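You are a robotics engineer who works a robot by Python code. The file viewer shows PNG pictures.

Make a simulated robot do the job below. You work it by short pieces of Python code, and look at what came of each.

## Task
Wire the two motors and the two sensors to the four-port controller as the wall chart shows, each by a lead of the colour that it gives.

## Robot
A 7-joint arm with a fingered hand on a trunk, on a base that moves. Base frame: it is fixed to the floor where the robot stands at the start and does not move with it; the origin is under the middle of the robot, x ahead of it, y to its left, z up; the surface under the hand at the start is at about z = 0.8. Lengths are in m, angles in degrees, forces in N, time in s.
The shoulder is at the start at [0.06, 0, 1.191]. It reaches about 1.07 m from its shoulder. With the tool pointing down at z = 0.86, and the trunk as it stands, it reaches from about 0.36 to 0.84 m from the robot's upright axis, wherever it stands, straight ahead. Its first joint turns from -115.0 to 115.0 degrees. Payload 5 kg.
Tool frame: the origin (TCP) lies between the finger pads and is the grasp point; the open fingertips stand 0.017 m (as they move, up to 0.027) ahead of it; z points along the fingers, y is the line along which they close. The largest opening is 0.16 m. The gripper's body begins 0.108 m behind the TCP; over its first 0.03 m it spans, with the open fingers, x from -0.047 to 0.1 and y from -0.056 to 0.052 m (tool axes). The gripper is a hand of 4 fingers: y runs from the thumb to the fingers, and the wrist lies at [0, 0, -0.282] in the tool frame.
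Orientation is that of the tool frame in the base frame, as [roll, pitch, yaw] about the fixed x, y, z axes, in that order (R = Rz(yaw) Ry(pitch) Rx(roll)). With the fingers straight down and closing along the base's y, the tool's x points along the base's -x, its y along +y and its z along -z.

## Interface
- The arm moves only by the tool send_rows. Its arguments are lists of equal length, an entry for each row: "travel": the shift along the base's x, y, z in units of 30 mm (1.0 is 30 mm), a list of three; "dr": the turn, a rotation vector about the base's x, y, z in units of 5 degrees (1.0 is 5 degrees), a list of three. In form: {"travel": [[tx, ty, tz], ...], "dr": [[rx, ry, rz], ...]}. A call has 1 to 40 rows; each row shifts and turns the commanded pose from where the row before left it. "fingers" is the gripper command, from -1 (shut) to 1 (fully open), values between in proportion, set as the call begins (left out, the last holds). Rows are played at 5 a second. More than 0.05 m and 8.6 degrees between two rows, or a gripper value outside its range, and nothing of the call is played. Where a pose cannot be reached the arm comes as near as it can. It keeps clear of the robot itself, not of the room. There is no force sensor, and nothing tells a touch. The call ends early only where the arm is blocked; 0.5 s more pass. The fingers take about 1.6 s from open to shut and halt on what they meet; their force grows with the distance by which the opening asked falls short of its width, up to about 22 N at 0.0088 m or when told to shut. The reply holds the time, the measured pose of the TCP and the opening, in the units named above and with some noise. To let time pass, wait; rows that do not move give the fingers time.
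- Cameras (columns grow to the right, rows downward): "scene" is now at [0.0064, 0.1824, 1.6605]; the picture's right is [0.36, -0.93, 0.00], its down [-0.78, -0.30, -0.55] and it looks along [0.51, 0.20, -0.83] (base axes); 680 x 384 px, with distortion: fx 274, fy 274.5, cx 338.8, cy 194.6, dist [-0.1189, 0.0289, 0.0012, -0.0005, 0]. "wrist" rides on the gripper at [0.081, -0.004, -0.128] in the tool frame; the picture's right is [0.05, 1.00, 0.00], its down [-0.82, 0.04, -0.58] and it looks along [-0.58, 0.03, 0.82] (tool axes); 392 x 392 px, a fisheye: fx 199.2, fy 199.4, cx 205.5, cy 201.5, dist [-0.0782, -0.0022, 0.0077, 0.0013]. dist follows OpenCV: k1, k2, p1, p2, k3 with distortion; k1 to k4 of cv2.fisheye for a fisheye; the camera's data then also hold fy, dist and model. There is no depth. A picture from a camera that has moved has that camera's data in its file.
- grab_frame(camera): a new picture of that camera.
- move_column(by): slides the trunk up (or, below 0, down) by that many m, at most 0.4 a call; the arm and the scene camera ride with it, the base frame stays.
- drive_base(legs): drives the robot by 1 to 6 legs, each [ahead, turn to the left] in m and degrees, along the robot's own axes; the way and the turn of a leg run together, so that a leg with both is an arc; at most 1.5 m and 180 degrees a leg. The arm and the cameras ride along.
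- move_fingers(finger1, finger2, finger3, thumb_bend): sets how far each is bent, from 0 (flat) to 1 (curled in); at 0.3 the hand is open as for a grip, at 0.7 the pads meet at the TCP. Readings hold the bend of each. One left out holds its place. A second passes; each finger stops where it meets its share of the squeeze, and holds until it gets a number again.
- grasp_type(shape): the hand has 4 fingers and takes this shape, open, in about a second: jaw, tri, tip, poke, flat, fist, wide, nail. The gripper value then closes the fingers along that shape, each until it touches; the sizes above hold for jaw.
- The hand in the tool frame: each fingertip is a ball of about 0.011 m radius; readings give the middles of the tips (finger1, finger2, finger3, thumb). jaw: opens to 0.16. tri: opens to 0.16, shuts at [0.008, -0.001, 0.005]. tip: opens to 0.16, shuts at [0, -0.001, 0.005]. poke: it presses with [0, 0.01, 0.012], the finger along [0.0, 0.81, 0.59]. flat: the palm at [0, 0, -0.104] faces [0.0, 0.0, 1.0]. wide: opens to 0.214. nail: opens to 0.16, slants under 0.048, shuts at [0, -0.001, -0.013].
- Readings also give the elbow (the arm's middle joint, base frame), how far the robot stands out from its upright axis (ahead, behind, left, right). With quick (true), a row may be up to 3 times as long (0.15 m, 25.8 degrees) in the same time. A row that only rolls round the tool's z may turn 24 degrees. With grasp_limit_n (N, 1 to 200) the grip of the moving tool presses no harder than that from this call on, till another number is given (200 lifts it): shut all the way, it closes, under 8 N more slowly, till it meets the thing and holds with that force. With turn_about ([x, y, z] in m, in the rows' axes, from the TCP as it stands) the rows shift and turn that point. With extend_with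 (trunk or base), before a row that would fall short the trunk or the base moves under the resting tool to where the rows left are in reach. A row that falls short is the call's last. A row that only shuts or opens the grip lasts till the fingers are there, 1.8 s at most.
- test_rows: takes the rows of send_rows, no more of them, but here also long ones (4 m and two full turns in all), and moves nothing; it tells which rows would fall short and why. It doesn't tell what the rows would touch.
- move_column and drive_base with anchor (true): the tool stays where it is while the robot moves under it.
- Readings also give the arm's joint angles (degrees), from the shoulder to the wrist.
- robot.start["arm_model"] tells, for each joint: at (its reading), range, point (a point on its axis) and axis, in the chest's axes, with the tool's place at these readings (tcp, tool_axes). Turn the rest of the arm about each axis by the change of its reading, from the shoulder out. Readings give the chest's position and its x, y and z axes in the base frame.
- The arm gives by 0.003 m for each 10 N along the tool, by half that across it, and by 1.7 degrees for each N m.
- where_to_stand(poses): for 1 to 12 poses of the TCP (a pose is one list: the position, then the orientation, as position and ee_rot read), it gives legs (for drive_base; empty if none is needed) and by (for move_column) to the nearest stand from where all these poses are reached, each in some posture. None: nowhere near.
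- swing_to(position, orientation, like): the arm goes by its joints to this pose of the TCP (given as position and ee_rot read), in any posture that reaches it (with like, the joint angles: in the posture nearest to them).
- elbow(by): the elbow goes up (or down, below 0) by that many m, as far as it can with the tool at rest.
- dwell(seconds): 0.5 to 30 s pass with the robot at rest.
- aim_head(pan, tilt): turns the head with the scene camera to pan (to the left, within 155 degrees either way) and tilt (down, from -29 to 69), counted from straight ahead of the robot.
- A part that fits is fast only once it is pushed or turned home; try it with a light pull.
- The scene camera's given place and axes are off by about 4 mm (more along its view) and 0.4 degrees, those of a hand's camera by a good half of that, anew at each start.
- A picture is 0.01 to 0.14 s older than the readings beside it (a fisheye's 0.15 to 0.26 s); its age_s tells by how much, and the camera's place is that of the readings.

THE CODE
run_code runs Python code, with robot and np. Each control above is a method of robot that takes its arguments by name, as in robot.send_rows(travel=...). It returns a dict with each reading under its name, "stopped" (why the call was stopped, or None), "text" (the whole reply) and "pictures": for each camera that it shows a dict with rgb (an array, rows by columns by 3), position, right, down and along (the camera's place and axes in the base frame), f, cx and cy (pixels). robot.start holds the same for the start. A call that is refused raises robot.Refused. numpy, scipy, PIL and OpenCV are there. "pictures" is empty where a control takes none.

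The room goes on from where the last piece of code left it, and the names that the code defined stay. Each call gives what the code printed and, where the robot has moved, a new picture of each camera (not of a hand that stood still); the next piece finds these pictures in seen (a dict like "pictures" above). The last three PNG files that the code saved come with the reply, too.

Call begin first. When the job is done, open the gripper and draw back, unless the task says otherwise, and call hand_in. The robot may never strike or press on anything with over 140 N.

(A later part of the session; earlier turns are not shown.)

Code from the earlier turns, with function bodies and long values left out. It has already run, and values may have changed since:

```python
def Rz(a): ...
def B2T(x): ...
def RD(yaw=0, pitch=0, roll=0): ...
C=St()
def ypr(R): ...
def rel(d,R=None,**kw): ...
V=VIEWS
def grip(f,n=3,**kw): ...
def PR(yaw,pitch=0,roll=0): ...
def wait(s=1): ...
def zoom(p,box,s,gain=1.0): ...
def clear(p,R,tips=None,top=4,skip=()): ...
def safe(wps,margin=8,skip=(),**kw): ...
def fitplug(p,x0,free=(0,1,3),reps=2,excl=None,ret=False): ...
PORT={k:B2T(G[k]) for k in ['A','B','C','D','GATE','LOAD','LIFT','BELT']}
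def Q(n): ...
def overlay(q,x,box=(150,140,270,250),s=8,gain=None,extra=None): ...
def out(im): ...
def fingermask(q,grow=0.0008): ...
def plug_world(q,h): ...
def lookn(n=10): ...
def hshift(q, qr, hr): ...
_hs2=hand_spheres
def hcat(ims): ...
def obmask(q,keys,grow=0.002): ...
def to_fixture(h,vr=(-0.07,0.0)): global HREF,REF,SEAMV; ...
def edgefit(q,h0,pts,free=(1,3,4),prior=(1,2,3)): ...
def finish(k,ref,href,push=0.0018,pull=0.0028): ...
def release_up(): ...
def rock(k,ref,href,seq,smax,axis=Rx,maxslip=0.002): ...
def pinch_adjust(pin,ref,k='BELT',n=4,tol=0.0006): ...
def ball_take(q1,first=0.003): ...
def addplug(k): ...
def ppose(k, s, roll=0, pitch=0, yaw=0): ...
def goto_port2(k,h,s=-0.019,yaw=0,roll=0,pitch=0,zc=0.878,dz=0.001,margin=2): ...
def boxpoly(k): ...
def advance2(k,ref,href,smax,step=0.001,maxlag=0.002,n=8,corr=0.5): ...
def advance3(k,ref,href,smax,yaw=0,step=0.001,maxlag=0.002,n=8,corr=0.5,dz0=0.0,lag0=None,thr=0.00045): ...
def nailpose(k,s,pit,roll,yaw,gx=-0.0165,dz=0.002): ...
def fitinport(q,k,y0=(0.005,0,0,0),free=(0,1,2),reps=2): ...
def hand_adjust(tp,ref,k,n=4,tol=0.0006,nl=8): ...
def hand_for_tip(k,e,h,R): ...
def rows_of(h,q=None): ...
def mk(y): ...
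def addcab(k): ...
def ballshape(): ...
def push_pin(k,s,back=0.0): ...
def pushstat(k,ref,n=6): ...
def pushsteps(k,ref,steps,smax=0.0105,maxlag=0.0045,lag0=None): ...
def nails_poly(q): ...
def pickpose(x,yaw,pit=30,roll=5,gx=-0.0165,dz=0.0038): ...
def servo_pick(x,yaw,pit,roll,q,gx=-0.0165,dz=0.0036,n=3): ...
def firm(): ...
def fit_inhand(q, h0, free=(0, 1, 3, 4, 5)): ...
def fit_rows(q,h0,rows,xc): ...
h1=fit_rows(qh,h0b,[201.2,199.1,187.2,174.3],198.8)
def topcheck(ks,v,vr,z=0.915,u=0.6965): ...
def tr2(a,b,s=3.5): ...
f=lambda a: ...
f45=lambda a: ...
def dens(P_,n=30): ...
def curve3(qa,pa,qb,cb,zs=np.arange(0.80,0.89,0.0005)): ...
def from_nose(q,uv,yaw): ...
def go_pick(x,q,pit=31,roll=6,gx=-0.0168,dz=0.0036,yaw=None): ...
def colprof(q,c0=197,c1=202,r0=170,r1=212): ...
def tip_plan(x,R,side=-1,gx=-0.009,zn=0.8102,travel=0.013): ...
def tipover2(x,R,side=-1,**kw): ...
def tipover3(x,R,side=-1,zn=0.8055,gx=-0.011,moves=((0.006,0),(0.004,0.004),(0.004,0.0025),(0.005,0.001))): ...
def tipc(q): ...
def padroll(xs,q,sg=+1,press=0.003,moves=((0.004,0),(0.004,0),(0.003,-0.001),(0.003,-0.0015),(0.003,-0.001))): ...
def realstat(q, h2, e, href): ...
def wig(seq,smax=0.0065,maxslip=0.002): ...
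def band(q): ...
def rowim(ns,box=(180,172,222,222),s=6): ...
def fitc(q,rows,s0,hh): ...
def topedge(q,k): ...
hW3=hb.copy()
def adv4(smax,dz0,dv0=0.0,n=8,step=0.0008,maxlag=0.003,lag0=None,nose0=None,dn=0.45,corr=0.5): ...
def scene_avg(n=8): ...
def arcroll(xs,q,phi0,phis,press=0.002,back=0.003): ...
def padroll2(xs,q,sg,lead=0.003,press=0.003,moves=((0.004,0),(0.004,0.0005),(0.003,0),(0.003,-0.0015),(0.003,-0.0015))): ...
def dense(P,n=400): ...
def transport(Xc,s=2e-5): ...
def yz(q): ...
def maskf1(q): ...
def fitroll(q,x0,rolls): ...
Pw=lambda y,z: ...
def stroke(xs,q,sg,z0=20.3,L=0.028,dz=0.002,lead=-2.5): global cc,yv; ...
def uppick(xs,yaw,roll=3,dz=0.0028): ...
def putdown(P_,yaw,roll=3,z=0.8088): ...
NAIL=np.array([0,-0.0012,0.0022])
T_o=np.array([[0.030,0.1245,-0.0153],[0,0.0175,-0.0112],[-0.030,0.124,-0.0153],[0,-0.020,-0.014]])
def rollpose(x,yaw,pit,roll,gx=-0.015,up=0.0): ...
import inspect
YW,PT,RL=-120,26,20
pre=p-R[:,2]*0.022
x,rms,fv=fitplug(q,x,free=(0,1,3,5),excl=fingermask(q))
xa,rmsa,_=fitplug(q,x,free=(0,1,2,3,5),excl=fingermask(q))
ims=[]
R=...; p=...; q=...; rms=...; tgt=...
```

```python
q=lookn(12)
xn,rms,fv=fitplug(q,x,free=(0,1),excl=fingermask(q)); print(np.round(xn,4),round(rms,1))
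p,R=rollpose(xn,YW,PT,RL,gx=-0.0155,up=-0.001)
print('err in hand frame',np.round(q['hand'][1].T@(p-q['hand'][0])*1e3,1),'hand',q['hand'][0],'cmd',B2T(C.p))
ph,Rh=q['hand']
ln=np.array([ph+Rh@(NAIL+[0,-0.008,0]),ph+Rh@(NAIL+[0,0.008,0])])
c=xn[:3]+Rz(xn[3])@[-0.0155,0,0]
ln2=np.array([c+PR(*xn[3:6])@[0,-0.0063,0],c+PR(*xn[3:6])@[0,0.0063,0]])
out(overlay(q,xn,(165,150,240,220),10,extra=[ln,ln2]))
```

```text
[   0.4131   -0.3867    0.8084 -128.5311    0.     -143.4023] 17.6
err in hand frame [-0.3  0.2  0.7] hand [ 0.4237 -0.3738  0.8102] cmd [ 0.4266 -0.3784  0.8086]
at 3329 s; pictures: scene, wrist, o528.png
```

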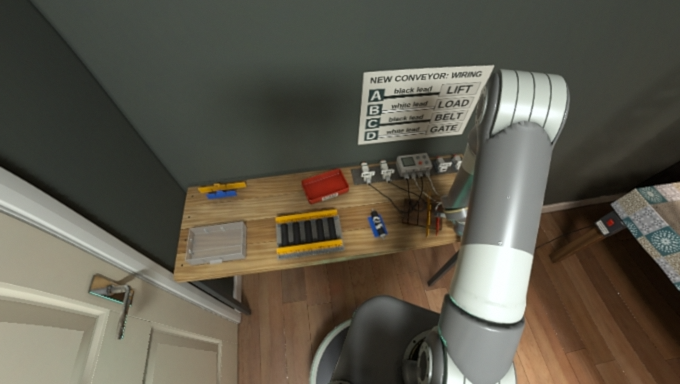

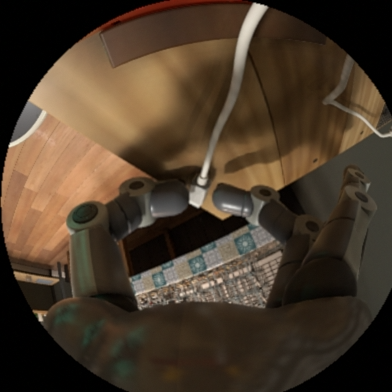

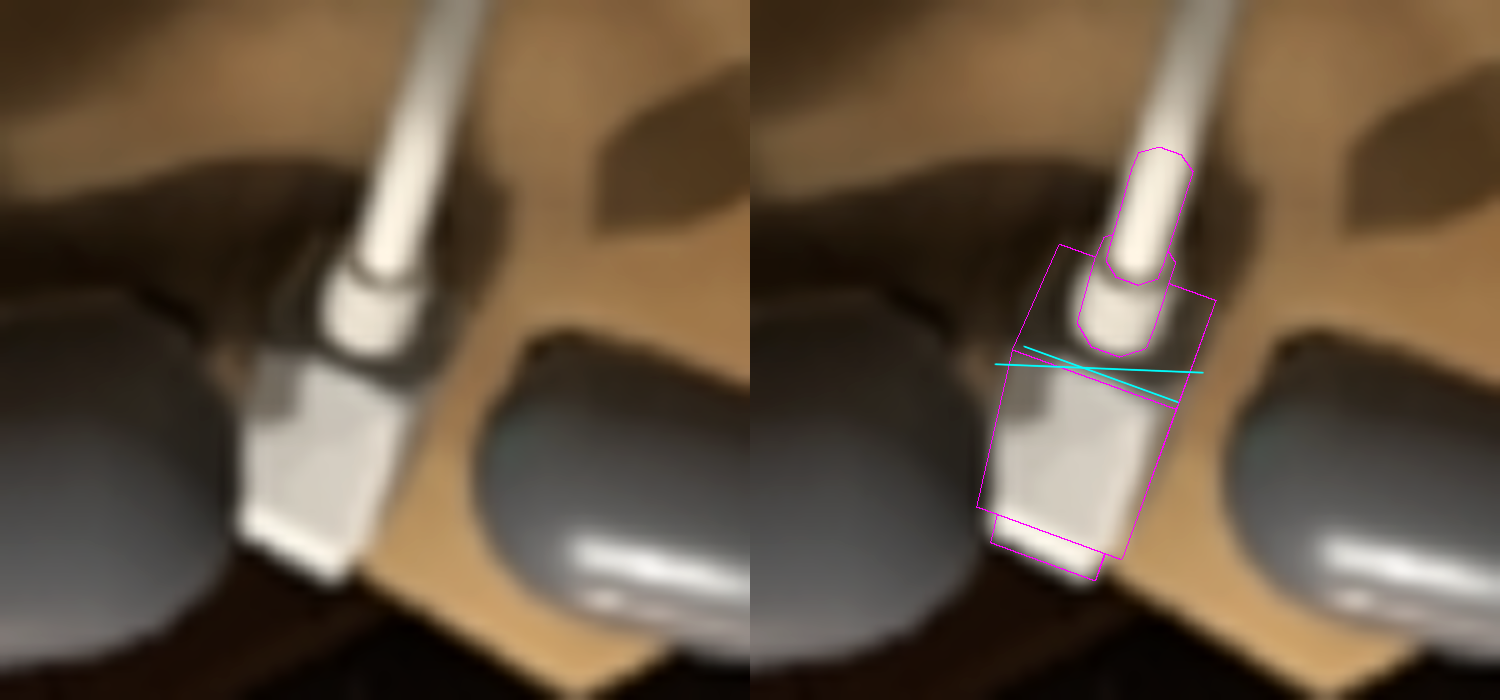

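```python
ims=[zoom(q,(160,145,245,230),6,1.3)]
grip(-1,6,grasp_limit_n=5); q=lookn(6); ims.append(zoom(q,(160,145,245,230),6,1.3))
wait(1); q=lookn(6); ims.append(zoom(q,(160,145,245,230),6,1.3))
out(hcat(ims))
```

```text
f -1 w 0.0067 bend [0.19, 0.73, 0.21, 0.59] tips [[0.0301, 0.1052, 0.0005], [0.0004, 0.013, -0.0124], [-0.0304, 0.101, 0.0013], [0.0001, -0.0174, -0.0141]] 
w 0.0067 bend [0.23, 0.73, 0.23, 0.59] tips [[0.0294, 0.1002, 0.0021], [0.0004, 0.013, -0.0124], [-0.0299, 0.0993, 0.002], [0.0001, -0.0174, -0.0141]]
at 3333 s; pictures: scene, wrist, o529.png
```

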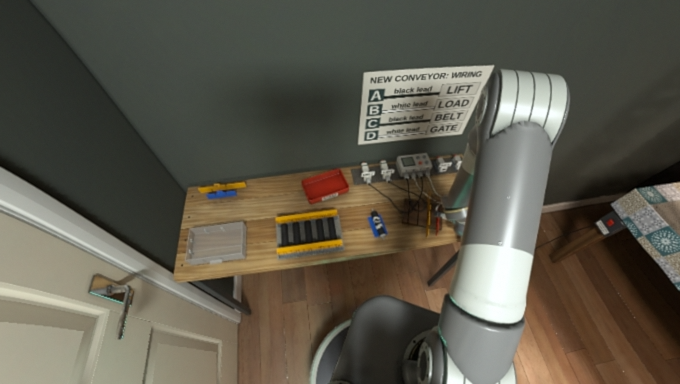

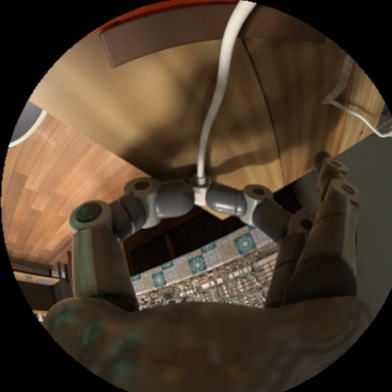

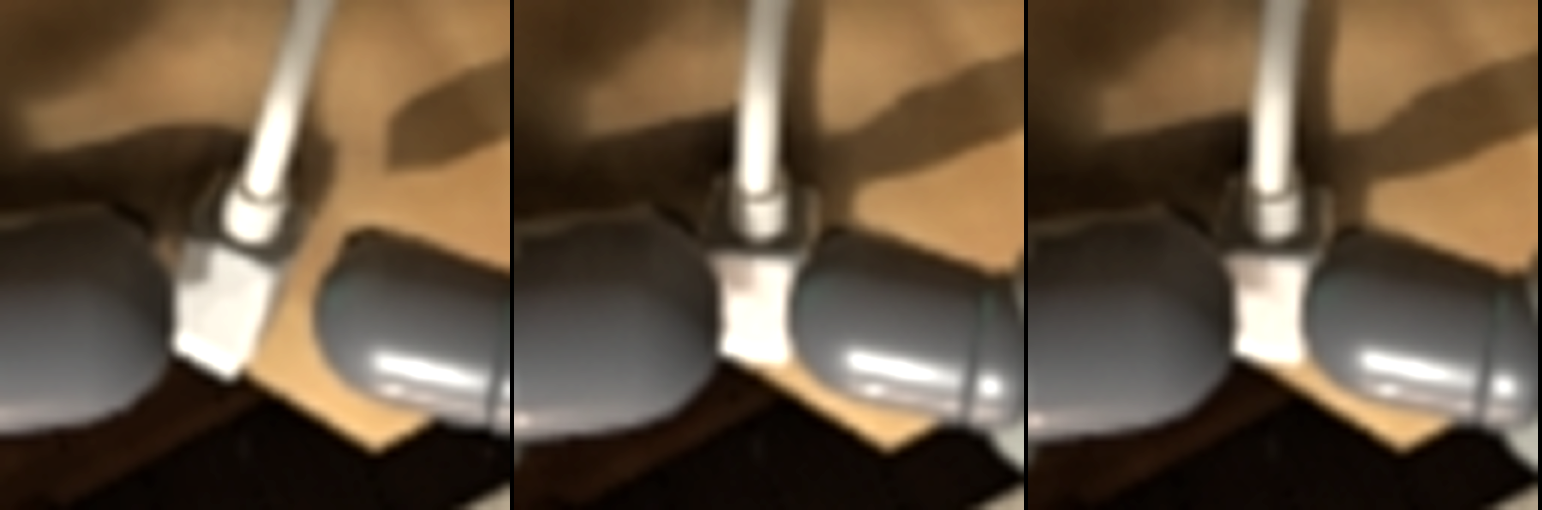

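```python
ims=[zoom(q,(160,145,245,230),5,1.3)]
rel([0,0,0.012],step=0.003,verbose=False); q=lookn(4); ims.append(zoom(q,(160,145,245,230),5,1.3))
L=firm(); ims+= [zoom(l,(160,145,245,230),5,1.3) for l in L]
qh=L[-1]
out(hcat(ims))
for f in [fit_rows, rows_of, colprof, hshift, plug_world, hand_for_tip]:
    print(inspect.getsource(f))
print(h1,hW3)
```

```text
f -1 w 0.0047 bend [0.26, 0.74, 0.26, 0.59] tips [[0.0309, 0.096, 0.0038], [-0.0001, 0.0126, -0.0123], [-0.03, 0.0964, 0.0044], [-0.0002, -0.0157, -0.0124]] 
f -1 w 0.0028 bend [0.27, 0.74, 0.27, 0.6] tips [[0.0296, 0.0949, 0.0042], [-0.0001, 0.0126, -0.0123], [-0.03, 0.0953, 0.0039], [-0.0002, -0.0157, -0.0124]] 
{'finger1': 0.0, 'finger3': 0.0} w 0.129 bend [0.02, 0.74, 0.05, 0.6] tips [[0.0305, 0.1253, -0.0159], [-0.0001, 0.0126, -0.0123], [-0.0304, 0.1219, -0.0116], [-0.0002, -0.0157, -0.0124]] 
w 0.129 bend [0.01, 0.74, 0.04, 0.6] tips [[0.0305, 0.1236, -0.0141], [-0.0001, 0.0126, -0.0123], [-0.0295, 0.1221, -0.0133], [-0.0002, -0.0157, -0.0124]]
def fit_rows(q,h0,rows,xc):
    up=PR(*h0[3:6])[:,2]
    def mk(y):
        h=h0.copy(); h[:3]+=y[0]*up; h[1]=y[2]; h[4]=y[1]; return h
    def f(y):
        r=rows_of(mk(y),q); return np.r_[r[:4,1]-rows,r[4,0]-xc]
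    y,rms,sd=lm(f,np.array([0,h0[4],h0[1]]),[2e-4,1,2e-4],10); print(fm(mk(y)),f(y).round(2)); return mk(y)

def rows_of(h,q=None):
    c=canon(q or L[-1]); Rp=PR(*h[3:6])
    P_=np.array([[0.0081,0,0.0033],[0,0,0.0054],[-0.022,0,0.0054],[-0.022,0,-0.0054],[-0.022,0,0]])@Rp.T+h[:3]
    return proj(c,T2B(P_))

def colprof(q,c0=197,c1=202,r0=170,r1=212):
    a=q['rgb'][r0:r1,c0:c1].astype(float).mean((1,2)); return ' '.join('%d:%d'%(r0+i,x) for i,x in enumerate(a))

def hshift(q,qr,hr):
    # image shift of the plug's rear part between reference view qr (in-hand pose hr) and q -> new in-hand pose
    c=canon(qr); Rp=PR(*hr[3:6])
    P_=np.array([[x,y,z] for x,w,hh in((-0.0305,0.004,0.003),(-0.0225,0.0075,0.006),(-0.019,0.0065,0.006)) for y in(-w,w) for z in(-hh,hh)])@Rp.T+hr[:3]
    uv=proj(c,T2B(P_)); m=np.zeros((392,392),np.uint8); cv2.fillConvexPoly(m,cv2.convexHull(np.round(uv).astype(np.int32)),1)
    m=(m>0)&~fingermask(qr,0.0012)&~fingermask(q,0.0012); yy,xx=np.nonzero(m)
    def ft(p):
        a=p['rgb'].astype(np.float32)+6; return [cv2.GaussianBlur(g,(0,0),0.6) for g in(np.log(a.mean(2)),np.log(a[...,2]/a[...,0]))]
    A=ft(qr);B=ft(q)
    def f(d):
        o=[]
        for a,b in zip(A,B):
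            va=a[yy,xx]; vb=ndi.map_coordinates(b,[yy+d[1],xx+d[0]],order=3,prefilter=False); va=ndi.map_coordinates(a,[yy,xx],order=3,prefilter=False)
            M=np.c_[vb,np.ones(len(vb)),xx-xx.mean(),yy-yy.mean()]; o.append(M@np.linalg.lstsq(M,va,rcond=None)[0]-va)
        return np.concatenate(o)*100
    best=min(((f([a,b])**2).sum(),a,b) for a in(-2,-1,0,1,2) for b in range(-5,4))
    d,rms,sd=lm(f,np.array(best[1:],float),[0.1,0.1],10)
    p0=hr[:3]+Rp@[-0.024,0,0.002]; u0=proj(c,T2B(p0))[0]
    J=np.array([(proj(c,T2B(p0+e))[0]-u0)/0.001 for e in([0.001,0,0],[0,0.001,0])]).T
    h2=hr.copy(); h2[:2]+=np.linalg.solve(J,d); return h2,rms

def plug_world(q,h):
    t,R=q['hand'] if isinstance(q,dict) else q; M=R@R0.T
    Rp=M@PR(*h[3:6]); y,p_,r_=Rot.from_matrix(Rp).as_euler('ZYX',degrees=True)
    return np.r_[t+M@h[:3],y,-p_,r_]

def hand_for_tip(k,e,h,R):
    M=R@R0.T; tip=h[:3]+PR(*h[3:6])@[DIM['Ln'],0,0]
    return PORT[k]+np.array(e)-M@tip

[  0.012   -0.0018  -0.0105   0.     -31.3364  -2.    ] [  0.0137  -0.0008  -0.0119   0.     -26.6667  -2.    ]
at 3340 s; pictures: scene, wrist, o530.png
```

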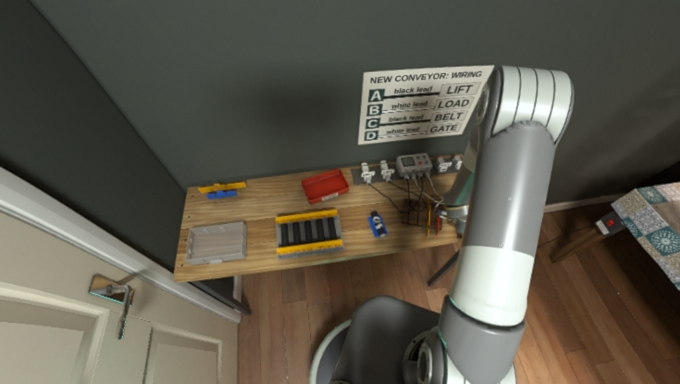

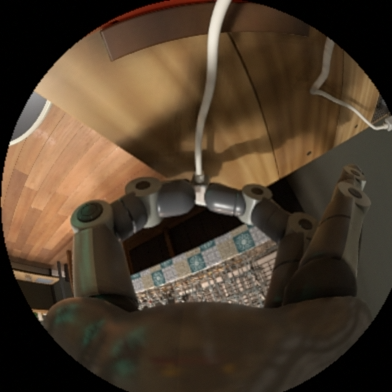

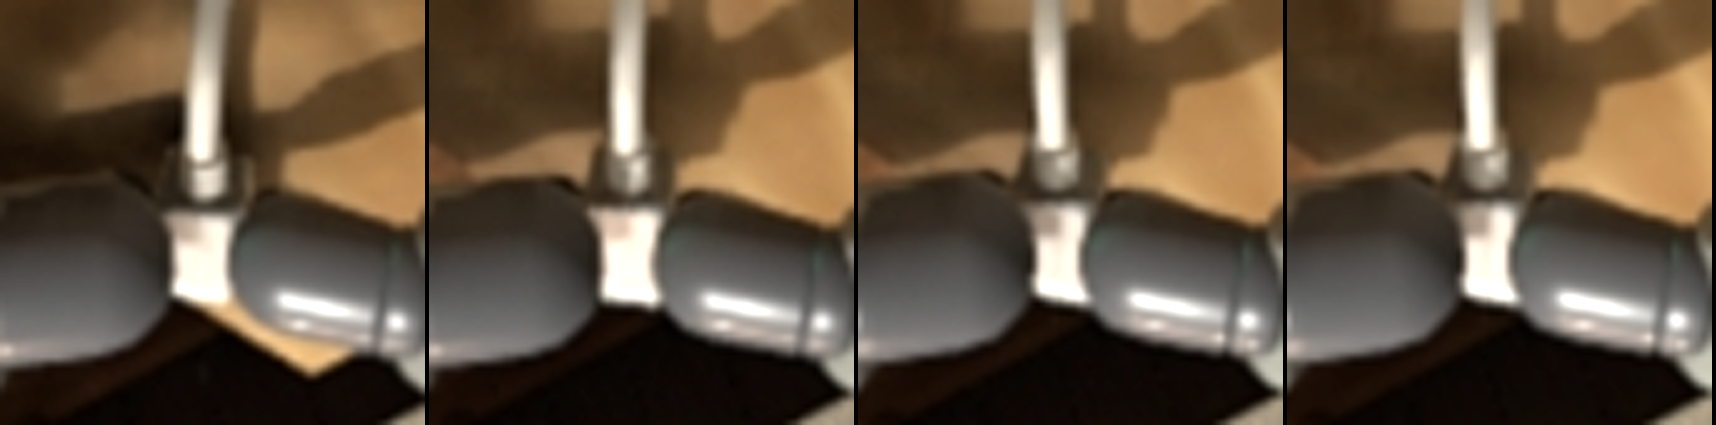

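```python
print(colprof(qh,196,201,166,212))
print(np.round(rows_of(hW3,qh),1)); print(np.round(rows_of(h1,qh),1))
xw=plug_world(qh,hW3); print(xw)
out(overlay(qh,xw,(170,160,230,220),12))
```

```text
166:192 167:192 168:191 169:190 170:190 171:190 172:191 173:186 174:160 175:110 176:103 177:109 178:108 179:103 180:98 181:90 182:70 183:43 184:40 185:71 186:103 187:121 188:125 189:125 190:125 191:133 192:158 193:179 194:189 195:191 196:191 197:193 198:194 199:196 200:201 201:213 202:221 203:204 204:133 205:58 206:17 207:8 208:12 209:13 210:13 211:14
[[199.4 202.2]
 [199.6 199.9]
 [200.2 185.7]
 [200.2 173.8]
 [200.2 179.6]]
[[198.3 201. ]
 [198.4 199.4]
 [198.8 187.1]
 [198.8 174.3]
 [198.8 180.6]]
[   0.4183   -0.3905    0.8167 -119.3785   -0.4703   18.5618]
at 3340 s; pictures: o531.png
```

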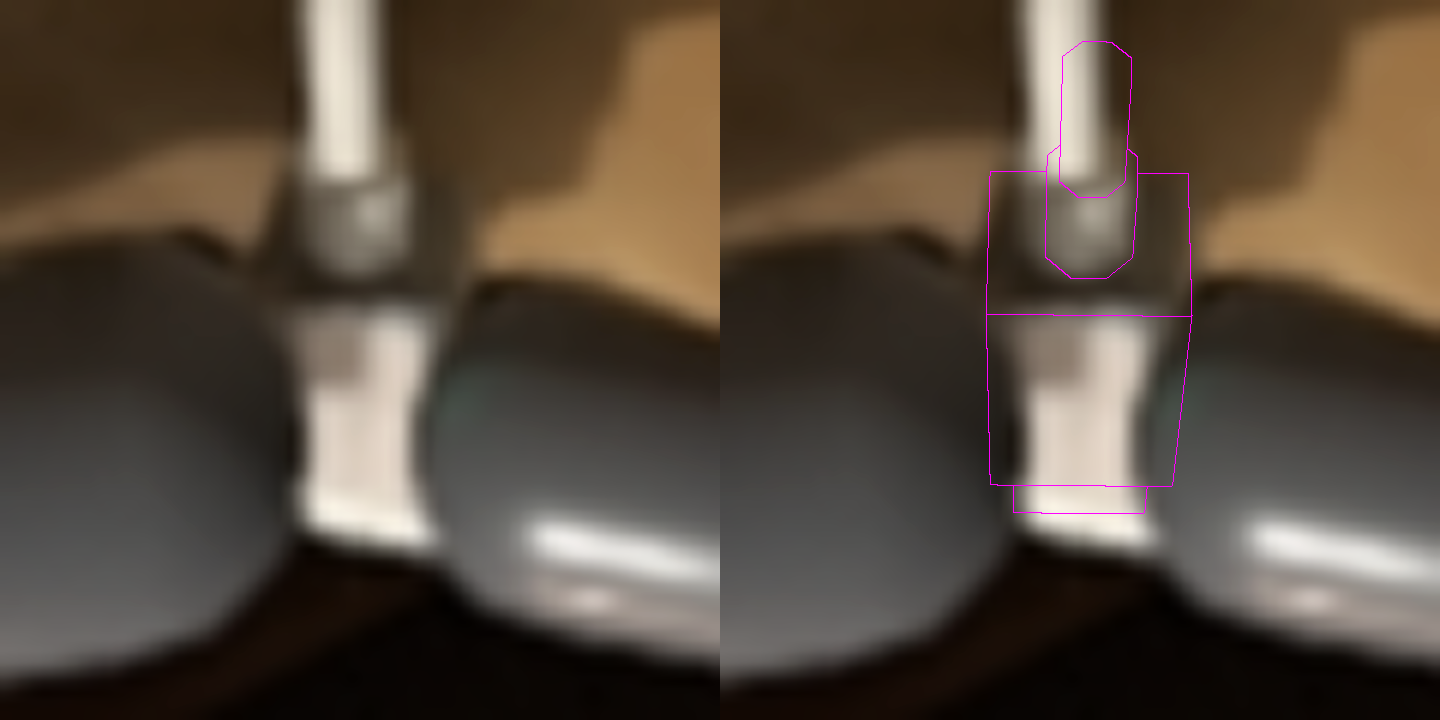

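```python
g=qh['rgb'].astype(float).mean(2)
np.set_printoptions(linewidth=220)
print(np.arange(190,209)); 
for r in list(range(170,190))+list(range(198,208)): print(r,np.round(g[r,190:209]).astype(int))
h=fit_rows(qh,hW3,[204.2,201.0,185.1,173.0],199.4)
k='GATE'
for pit in (20,22,24,26,28,30):
  for yaw,roll in((0,2),(0,6),(4,2),(4,6)):
    hh=h.copy(); hh[4]=-pit
    R=RD(yaw,pit,roll); P_=hand_for_tip(k,[0.0085,0,0],hh,R)
    print(pit,yaw,roll,clear(P_,R,top=4))
```

```text
[190 191 192 193 194 195 196 197 198 199 200 201 202 203 204 205 206 207 208]
170 [ 52  51  51  47  43  82 162 203 212 201 173 119  70  50  45  45  47  49  50]
171 [ 69  68  67  61  61  97 164 201 211 202 175 125  82  64  49  45  48  49  50]
172 [ 85  84  82  77  79 110 165 199 212 204 176 129  89  73  52  45  47  49  51]
173 [ 94  93  88  78  81 111 156 192 209 203 174 129  93  76  54  45  48  49  51]
174 [ 97  95  87  68  69 101 133 163 179 175 152 120  98  85  58  46  46  48  53]
175 [ 99  96  81  58  56  82 100 108 114 118 115 111 111 104  67  46  44  48  55]
176 [101  95  72  48  48  69  83  90  97 114 134 137 130 112  70  47  45  48  56]
177 [100  93  62  41  45  65  80  93 104 122 149 150 135 110  67  48  46  49  57]
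178 [ 97  85  53  36  44  63  80  94 106 121 143 145 130 104  65  49  48  50  59]
179 [ 89  71  44  34  42  59  79  94 105 114 126 128 119  99  64  49  49  51  60]
180 [ 67  52  36  33  39  54  75  91 103 111 113 109 103  92  62  50  51  53  62]
181 [ 46  38  32  33  34  41  61  80  97 107 106  95  84  72  55  50  51  55  65]
182 [39 34 34 34 33 32 44 61 77 87 85 74 61 52 49 50 50 55 66]
183 [43 39 38 37 33 29 31 37 45 51 51 47 42 40 45 47 47 53 63]
184 [43 41 41 39 35 34 35 38 42 44 46 50 52 50 49 50 52 54 55]
185 [42 44 48 49 53 59 61 70 77 77 74 86 94 91 82 74 68 60 47]
186 [ 41  44  52  58  69  83  90 100 107 108 112 129 140 135 120 100  81  64  44]
187 [ 39  41  49  60  77  96 109 115 119 125 140 164 177 172 153 119  86  62  42]
188 [ 38  38  42  55  76  99 113 118 119 126 150 177 193 192 176 131  84  54  40]
189 [ 37  36  37  45  68  97 113 118 119 126 151 179 195 197 181 128  74  46  40]
198 [ 42  38  32  27  31  91 176 201 201 197 200 204 204 181 109  72  74  77  78]
199 [ 45  41  35  31  45 105 183 202 200 198 200 204 205 184 117  79  76  79  80]
200 [ 48  44  38  38  70 133 195 206 202 200 203 205 206 192 138  94  80  81  83]
201 [ 51  47  41  41  75 141 206 220 217 213 211 208 207 196 155 107  82  82  86]
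202 [ 53  50  45  44  69 132 205 227 228 225 221 218 216 209 180 126  87  84  88]
203 [ 56  53  50  46  57 106 172 202 213 218 217 223 227 225 208 152 103  88  90]
204 [ 59  57  54  45  36  49  86 114 140 159 167 191 207 212 211 172 125  96  93]
205 [ 62  61  55  40  23  12  21  41  64  80  88 107 120 129 143 131 109  95  96]
206 [65 61 52 33 16  8  8 11 17 23 26 33 39 48 67 72 73 81 94]
207 [67 57 40 22 11  9  9  9  9 10  7  7  7 11 20 26 36 57 84]
[ 14.3  -1.4 -10.8   0.  -21.7  -2. ] [-0.16 -0.03 -0.41  0.64 -0.  ]
20 0 2 [(-11.8, 'f3', 'ctrl'), (-1.5, 'f1', 'cb0'), (2.2, 'f1', 'cabB'), (9.5, 'f1', 'cb1')]
20 0 6 [(-3.3, 'f3', 'ctrl'), (7.2, 'f1', 'cb0'), (9.9, 'thtip', 'GATE'), (10.2, 'f1', 'cabB')]
20 4 2 [(-6.3, 'f3', 'ctrl'), (-1.5, 'f1', 'cb0'), (1.8, 'f1', 'cb1'), (9.0, 'thtip', 'GATE')]
20 4 6 [(-2.5, 'f3', 'ctrl'), (7.2, 'f1', 'cb0'), (8.8, 'f1', 'cb1'), (9.2, 'thtip', 'GATE')]
22 0 2 [(-11.6, 'f3', 'ctrl'), (-3.3, 'f1', 'cb0'), (0.9, 'f1', 'cabB'), (7.9, 'f1', 'cb1')]
22 0 6 [(-3.1, 'f3', 'ctrl'), (5.4, 'f1', 'cb0'), (8.6, 'f1', 'cabB'), (10.5, 'thtip', 'GATE')]
22 4 2 [(-5.3, 'f3', 'ctrl'), (-3.3, 'f1', 'cb0'), (0.4, 'f1', 'cb1'), (8.6, 'f1', 'cabB')]
22 4 6 [(-1.8, 'f3', 'ctrl'), (5.4, 'f1', 'cb0'), (7.1, 'f1', 'cb1'), (9.7, 'thtip', 'GATE')]
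24 0 2 [(-11.4, 'f3', 'ctrl'), (-5.0, 'f1', 'cb0'), (-0.3, 'f1', 'cabB'), (6.4, 'f1', 'cb1')]
24 0 6 [(-3.0, 'f3', 'ctrl'), (3.7, 'f1', 'cb0'), (7.1, 'f1', 'cabB'), (11.0, 'thtip', 'GATE')]
24 4 2 [(-5.0, 'f1', 'cb0'), (-4.4, 'f3', 'ctrl'), (-0.7, 'f1', 'cb1'), (8.0, 'f1', 'cabB')]
24 4 6 [(-1.1, 'f3', 'ctrl'), (3.7, 'f1', 'cb0'), (5.5, 'f1', 'cb1'), (10.3, 'thtip', 'GATE')]
26 0 2 [(-11.3, 'f3', 'ctrl'), (-6.8, 'f1', 'cb0'), (-1.3, 'f1', 'cabB'), (5.0, 'f1', 'cb1')]
26 0 6 [(-2.8, 'f3', 'ctrl'), (1.9, 'f1', 'cb0'), (5.5, 'f1', 'cabB'), (10.7, 'f1', 'cb1')]
26 4 2 [(-6.8, 'f1', 'cb0'), (-3.4, 'f3', 'ctrl'), (-1.6, 'f1', 'cb1'), (7.5, 'f1', 'cabB')]
26 4 6 [(-0.4, 'f3', 'ctrl'), (1.9, 'f1', 'cb0'), (4.0, 'f1', 'cb1'), (10.8, 'thtip', 'GATE')]
28 0 2 [(-10.9, 'f3', 'ctrl'), (-8.6, 'f1', 'cb0'), (-2.1, 'f1', 'cabB'), (3.8, 'f1', 'cb1')]
28 0 6 [(-2.7, 'f3', 'ctrl'), (0.1, 'f1', 'cb0'), (4.0, 'f1', 'cabB'), (9.1, 'f1', 'cb1')]
28 4 2 [(-8.6, 'f1', 'cb0'), (-2.7, 'f1', 'cb1'), (-2.4, 'f3', 'ctrl'), (7.1, 'f1', 'cabB')]
28 4 6 [(0.1, 'f1', 'cb0'), (0.4, 'f3', 'ctrl'), (2.5, 'f1', 'cb1'), (10.8, 'f1', 'cabB')]
30 0 2 [(-10.4, 'f1', 'cb0'), (-9.9, 'f3', 'ctrl'), (-2.7, 'f1', 'cabB'), (2.3, 'f1', 'cb1')]
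30 0 6 [(-2.7, 'f3', 'ctrl'), (-1.7, 'f1', 'cb0'), (2.5, 'f1', 'cabB'), (7.6, 'f1', 'cb1')]
30 4 2 [(-10.4, 'f1', 'cb0'), (-4.6, 'f1', 'cb1'), (-1.4, 'f3', 'ctrl'), (6.9, 'f1', 'cabB')]
30 4 6 [(-1.7, 'f1', 'cb0'), (1.2, 'f1', 'cb1'), (1.2, 'f3', 'ctrl'), (9.8, 'f1', 'cabB')]
at 3340 s; pictures: none, as the robot has not moved
```

```python
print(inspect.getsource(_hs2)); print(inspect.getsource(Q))
last=None
for nm in list(V):
    try: qq=Q(nm)
    except Exception as e: continue
    if 'hand' not in qq: continue
    p_,R_=qq['hand']
    if p_[0]>0.648 and p_[2]<0.846:
        kk=min(PORT,key=lambda a:abs(PORT[a][1]-p_[1]))
        y_=np.round(ypr(R_),0); key=(kk,tuple(y_),round(p_[0]/0.004))
        if key!=last: print(nm,kk,np.round(p_-PORT[kk],4)*1e3,y_,qq['read']['grip_width'],qq['read']['bend'])
        last=key
```

```text
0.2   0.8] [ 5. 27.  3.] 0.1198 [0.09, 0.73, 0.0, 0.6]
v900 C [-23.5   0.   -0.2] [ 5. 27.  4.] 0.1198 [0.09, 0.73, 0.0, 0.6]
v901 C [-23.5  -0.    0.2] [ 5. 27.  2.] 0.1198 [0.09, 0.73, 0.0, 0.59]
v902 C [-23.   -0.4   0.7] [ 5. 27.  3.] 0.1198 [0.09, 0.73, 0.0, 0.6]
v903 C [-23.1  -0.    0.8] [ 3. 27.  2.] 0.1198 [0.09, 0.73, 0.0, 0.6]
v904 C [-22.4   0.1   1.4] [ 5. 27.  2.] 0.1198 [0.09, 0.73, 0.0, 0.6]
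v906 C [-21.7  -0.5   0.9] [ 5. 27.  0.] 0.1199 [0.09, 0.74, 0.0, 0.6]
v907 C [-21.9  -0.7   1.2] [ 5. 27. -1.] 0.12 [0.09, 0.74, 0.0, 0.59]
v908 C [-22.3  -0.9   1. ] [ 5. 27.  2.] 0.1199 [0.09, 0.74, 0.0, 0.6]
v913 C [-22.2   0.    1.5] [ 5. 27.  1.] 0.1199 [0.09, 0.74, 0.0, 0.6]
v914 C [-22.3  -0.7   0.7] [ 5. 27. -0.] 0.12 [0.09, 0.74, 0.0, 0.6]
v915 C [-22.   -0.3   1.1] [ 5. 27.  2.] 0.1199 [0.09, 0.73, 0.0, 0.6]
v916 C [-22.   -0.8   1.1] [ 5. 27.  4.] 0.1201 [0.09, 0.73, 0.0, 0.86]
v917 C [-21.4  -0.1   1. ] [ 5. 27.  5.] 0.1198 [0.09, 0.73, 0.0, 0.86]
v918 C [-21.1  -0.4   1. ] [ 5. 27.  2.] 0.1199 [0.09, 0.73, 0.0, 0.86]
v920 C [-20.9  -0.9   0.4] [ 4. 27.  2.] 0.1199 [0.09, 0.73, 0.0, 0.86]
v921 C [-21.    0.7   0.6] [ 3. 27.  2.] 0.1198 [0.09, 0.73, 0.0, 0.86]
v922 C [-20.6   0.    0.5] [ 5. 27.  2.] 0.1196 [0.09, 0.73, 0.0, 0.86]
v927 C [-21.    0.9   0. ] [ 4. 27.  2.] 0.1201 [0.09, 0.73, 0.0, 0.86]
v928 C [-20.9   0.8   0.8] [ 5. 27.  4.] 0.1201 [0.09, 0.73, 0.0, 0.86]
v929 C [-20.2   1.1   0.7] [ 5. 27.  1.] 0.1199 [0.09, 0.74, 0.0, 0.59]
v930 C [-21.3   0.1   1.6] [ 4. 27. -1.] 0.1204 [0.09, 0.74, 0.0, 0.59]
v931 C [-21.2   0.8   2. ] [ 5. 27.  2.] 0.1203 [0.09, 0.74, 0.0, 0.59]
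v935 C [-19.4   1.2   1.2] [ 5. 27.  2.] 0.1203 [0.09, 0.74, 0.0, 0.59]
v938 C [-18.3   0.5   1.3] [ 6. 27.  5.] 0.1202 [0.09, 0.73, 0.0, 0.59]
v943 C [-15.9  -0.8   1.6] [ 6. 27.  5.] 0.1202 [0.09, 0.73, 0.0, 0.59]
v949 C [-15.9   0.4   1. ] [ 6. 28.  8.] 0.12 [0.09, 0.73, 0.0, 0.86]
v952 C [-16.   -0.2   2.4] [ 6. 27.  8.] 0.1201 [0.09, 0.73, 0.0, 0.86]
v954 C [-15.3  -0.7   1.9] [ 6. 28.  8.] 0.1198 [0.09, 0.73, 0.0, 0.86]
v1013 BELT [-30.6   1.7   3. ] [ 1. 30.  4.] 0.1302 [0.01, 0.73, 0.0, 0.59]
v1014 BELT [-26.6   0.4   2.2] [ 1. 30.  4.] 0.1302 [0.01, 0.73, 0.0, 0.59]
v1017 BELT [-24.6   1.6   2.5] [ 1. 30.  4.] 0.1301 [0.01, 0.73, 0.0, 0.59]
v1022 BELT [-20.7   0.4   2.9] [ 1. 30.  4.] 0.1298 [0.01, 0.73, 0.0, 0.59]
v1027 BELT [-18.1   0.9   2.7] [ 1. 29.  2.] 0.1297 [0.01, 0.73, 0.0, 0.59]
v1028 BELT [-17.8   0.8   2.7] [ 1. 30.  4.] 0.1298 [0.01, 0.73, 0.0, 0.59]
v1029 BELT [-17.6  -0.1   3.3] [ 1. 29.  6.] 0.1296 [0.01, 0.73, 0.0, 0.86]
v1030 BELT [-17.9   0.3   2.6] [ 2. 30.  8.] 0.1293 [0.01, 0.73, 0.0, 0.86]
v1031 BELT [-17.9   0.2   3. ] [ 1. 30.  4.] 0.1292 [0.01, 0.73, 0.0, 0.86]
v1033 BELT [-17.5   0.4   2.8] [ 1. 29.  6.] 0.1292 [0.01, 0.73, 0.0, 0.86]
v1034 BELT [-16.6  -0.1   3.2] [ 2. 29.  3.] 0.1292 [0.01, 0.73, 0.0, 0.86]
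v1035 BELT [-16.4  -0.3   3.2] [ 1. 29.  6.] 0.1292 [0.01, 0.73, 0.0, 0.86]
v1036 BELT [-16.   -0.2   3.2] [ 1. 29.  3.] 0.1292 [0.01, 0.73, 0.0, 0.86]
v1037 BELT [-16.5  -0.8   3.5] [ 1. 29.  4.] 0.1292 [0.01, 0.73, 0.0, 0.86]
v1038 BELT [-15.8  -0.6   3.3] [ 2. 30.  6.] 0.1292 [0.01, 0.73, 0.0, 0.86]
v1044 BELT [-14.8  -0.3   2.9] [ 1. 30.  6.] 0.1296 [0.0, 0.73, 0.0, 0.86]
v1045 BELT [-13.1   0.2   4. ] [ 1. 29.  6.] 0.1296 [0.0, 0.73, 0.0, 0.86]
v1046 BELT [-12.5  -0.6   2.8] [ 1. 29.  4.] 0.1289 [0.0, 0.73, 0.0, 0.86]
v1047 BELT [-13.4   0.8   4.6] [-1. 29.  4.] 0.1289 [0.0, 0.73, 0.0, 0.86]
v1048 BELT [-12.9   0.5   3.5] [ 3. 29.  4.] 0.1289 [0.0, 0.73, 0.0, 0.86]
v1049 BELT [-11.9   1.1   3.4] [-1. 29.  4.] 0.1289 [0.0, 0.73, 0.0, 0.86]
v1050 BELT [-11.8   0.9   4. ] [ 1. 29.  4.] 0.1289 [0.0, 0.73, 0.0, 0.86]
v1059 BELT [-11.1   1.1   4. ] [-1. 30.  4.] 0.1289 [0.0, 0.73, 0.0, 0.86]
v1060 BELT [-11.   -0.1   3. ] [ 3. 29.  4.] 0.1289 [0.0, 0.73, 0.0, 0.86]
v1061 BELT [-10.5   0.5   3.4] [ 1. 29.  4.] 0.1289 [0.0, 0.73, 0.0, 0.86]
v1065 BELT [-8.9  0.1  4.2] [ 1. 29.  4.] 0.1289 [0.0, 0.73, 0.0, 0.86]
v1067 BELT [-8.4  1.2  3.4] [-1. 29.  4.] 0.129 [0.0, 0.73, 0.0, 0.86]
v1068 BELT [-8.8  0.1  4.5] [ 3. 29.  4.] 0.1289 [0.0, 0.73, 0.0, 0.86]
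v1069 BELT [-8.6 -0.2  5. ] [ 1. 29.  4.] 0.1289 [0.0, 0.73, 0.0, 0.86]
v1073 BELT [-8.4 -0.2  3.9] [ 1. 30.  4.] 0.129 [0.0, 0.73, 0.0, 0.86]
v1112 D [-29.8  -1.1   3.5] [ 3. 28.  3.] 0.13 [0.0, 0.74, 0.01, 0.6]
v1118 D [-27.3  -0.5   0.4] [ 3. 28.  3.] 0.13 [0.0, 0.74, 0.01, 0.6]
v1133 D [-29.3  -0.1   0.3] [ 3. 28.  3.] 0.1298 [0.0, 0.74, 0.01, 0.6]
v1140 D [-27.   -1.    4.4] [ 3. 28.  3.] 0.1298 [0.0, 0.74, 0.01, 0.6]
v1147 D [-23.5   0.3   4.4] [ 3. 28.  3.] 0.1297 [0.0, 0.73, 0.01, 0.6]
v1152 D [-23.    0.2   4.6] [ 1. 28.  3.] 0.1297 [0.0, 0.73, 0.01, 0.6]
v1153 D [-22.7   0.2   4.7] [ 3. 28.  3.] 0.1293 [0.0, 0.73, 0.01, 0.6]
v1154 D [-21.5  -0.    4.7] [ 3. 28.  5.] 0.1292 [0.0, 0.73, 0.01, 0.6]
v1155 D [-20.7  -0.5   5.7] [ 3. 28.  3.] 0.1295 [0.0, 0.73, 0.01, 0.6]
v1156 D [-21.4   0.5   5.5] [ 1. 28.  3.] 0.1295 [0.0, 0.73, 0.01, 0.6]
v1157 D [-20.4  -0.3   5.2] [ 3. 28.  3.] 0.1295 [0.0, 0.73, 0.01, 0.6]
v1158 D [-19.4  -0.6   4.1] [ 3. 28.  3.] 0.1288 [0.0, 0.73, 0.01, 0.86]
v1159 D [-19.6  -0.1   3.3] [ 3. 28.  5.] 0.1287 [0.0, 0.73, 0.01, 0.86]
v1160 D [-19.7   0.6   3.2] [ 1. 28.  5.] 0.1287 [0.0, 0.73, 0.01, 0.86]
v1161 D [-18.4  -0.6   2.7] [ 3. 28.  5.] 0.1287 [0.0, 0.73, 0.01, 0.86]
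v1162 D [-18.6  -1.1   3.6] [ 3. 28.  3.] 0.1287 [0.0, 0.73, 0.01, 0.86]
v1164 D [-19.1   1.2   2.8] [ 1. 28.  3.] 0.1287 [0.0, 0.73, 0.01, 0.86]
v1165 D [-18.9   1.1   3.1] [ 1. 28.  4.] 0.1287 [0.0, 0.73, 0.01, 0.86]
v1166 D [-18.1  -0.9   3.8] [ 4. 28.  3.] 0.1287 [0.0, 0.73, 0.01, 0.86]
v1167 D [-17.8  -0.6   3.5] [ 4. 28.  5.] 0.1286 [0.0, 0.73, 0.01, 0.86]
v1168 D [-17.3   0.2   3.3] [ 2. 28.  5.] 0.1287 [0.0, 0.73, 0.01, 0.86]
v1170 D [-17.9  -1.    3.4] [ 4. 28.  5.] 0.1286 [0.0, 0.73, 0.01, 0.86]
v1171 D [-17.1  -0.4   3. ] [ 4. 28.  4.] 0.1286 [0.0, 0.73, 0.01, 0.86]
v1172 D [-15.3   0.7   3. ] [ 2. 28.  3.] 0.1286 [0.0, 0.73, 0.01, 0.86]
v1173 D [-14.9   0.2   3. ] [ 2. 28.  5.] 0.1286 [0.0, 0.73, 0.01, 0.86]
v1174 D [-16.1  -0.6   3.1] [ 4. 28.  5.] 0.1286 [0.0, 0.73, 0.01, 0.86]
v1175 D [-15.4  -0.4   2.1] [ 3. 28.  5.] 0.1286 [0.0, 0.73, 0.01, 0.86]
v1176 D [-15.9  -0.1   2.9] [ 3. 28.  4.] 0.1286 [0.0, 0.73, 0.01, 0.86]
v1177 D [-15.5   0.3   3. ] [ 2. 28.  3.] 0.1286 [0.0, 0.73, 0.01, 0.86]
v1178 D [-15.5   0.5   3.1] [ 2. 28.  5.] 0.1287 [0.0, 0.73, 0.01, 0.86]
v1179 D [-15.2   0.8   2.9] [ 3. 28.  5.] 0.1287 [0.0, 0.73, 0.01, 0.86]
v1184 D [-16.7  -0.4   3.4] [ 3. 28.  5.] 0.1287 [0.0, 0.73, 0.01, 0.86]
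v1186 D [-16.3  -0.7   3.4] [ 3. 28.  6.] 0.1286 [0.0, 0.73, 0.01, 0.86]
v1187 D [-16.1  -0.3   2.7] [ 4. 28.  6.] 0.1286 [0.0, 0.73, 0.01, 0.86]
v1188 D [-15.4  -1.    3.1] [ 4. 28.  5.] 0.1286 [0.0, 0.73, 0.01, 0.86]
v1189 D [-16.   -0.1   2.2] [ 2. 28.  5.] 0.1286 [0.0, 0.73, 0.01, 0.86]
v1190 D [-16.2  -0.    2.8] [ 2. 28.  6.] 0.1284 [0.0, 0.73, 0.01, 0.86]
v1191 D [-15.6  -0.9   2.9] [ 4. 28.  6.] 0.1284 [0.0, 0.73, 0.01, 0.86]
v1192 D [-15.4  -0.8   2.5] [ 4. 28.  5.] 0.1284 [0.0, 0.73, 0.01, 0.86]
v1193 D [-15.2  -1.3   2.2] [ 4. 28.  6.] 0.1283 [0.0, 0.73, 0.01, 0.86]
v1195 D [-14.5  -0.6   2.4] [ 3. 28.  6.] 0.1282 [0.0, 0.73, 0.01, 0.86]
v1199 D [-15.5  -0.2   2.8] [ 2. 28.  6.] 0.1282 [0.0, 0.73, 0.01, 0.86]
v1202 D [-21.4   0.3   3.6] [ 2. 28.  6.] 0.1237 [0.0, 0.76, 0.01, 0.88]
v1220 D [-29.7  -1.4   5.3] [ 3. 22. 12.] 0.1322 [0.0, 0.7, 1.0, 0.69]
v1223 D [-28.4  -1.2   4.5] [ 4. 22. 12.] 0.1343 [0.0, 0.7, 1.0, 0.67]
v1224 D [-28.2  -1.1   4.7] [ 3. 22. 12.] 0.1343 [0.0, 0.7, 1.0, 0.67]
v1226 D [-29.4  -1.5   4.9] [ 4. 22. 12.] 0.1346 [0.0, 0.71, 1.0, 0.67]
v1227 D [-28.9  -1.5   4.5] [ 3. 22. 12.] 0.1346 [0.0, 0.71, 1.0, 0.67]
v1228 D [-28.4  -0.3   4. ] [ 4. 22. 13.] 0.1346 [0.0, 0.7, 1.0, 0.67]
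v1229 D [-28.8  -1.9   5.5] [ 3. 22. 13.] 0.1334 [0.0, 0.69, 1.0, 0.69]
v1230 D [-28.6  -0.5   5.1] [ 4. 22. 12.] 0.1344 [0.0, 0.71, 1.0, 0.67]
at 3340 s; pictures: none, as the robot has not moved
```

```python
for s in (0,0.003,0.0085):
  for yaw,roll in((4,4),(5,5),(6,5),(6,6),(6,8),(7,7)):
    R=RD(yaw,22,roll); P_=hand_for_tip(k,[s,0,0],h,R)
    print(s,yaw,roll,clear(P_,R,top=3))
safe([([0.428,-0.385,0.86],RD(-115,24,12),0.005),([0.44,-0.40,0.89],RD(-105,22,6),0.005)],margin=5,dstep=2.5)
q=lookn(5)
out(zoom(q,(60,0,340,230),3,1.3)); out(zoom(scene_avg(4),(380,130,520,250),7,1.2))
```

```text
0 4 4 [(1.0, 'f1', 'cb0'), (1.1, 'f1', 'cb1'), (3.3, 'f3', 'ctrl')]
0 5 5 [(3.2, 'f1', 'cb1'), (3.4, 'f1', 'cb0'), (5.8, 'f3', 'ctrl')]
0 6 5 [(3.2, 'f1', 'cb1'), (4.0, 'f1', 'cb0'), (7.8, 'f3', 'ctrl')]
0 6 6 [(5.4, 'f1', 'cb1'), (6.1, 'f1', 'cb0'), (8.4, 'f3', 'ctrl')]
0 6 8 [(9.7, 'f1', 'cb1'), (10.2, 'f3', 'ctrl'), (10.3, 'f1', 'cb0')]
0 7 7 [(7.5, 'f1', 'cb1'), (9.0, 'f1', 'cb0'), (11.1, 'f3', 'ctrl')]
0.003 4 4 [(0.4, 'f3', 'ctrl'), (1.0, 'f1', 'cb0'), (1.5, 'f1', 'cb1')]
0.003 5 5 [(3.0, 'f3', 'ctrl'), (3.2, 'f1', 'cb0'), (3.2, 'f1', 'cb1')]
0.003 6 5 [(3.2, 'f1', 'cb1'), (3.4, 'f1', 'cb0'), (5.0, 'f3', 'ctrl')]
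0.003 6 6 [(5.4, 'f1', 'cb1'), (5.5, 'f1', 'cb0'), (5.7, 'f3', 'ctrl')]
0.003 6 8 [(7.8, 'f3', 'ctrl'), (9.7, 'f1', 'cb1'), (9.8, 'f1', 'cb0')]
0.003 7 7 [(7.5, 'f1', 'cb1'), (8.1, 'f1', 'cb0'), (8.4, 'f3', 'ctrl')]
0.0085 4 4 [(-4.7, 'f3', 'ctrl'), (1.0, 'f1', 'cb0'), (3.5, 'f1', 'cb1')]
0.0085 5 5 [(-1.9, 'f3', 'ctrl'), (3.2, 'f1', 'cb0'), (4.2, 'f1', 'cb1')]
0.0085 6 5 [(-0.1, 'f3', 'ctrl'), (3.2, 'f1', 'cb0'), (3.5, 'f1', 'cb1')]
0.0085 6 6 [(1.0, 'f3', 'ctrl'), (5.4, 'f1', 'cb0'), (5.6, 'f1', 'cb1')]
0.0085 6 8 [(3.9, 'f3', 'ctrl'), (8.7, 'th', 'LOADlab'), (9.3, 'thtip', 'GATElab')]
0.0085 7 7 [(3.9, 'f3', 'ctrl'), (7.5, 'f1', 'cb0'), (7.5, 'f1', 'cb1')]
clear [(23.7, 'th', 'table'), (24.3, 'thtip', 'table')]
t 3343.9 uvz [ 0.4386 -0.3959  0.8929] ypr [-104.9   22.2    6.5] cmd [ 0.44 -0.4   0.89] w 0.129 J [5.1, 34.7, 1.7, 119.0, -65.3, 27.0, 29.4] stop None
at 3344 s; pictures: scene, wrist, o532.png, o533.png
```

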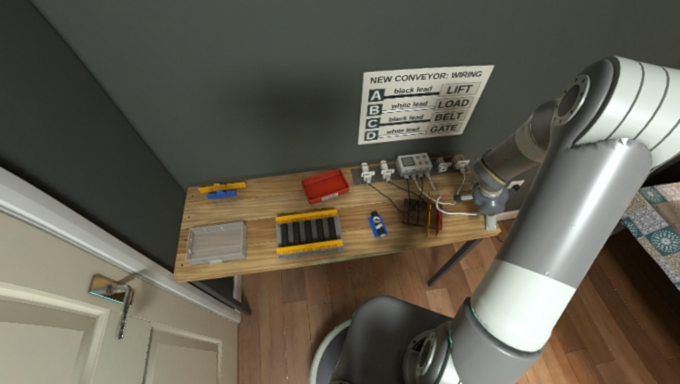

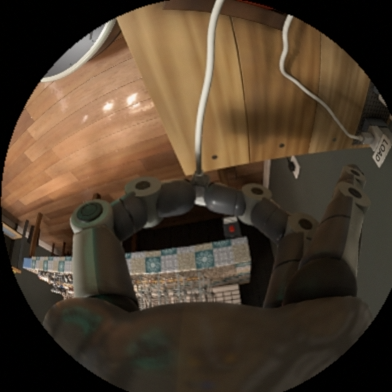

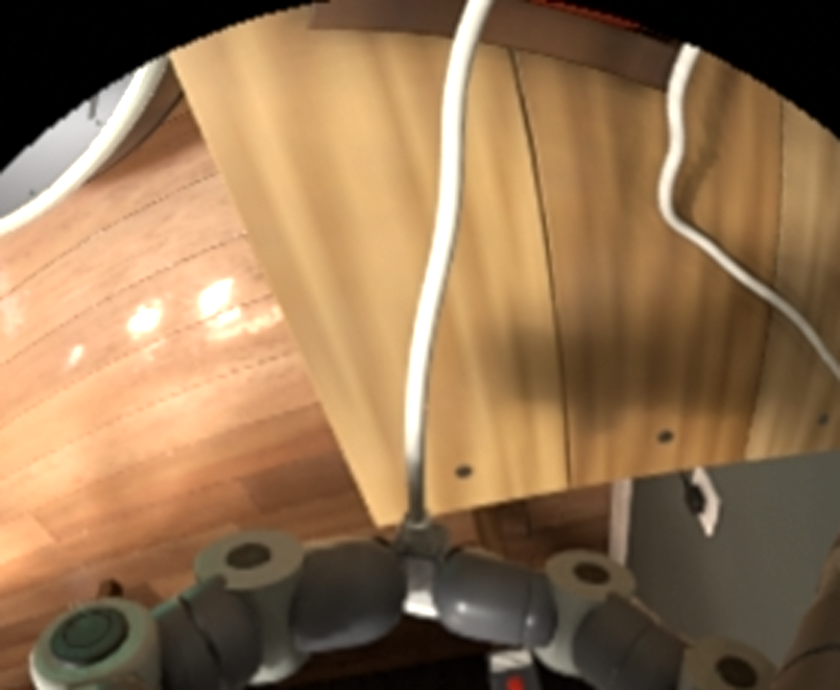

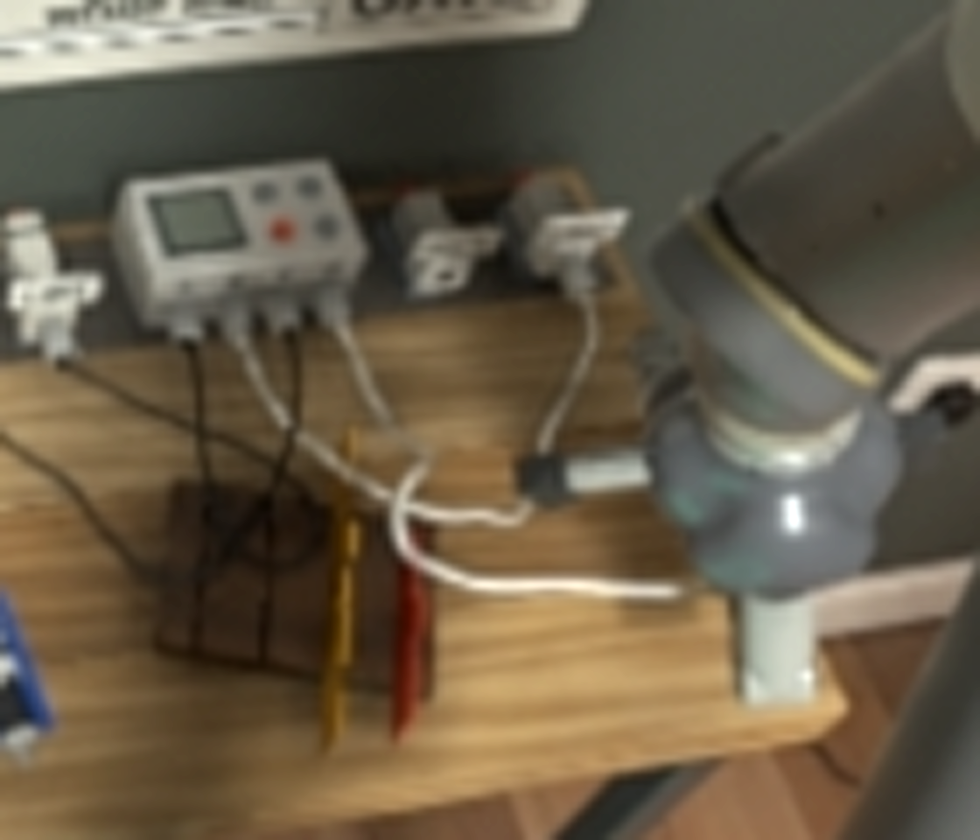

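```python
ims=[]
for P_,yw in (([0.475,-0.445,0.89],-78),([0.53,-0.445,0.89],-50)):
    safe([(P_,RD(yw,22,5),0.006)],margin=8,dstep=3)
    ims.append(zoom(scene_avg(3),(390,130,510,250),6,1.2))
q=lookn(4)
out(hcat(ims)); out(zoom(q,(160,145,245,230),6,1.3))
```

```text
clear [(52.5, 'f1', 'cb5'), (56.2, 'f1', 'cb6')]
t 3346.8 uvz [ 0.4737 -0.4414  0.8917] ypr [-77.7  22.1   5.7] cmd [ 0.475 -0.445  0.89 ] w 0.129 J [17.3, 37.2, 8.6, 114.3, -67.3, 18.1, 2.2] stop None
clear [(52.5, 'f1', 'cb5'), (57.0, 'f1', 'cb6')]
t 3349.2 uvz [ 0.5294 -0.4414  0.891 ] ypr [-49.6  22.1   5.8] cmd [ 0.53  -0.445  0.89 ] w 0.129 J [34.0, 43.6, 27.5, 107.9, -64.2, 19.0, -35.7] stop None
at 3350 s; pictures: scene, wrist, o534.png, o535.png
```

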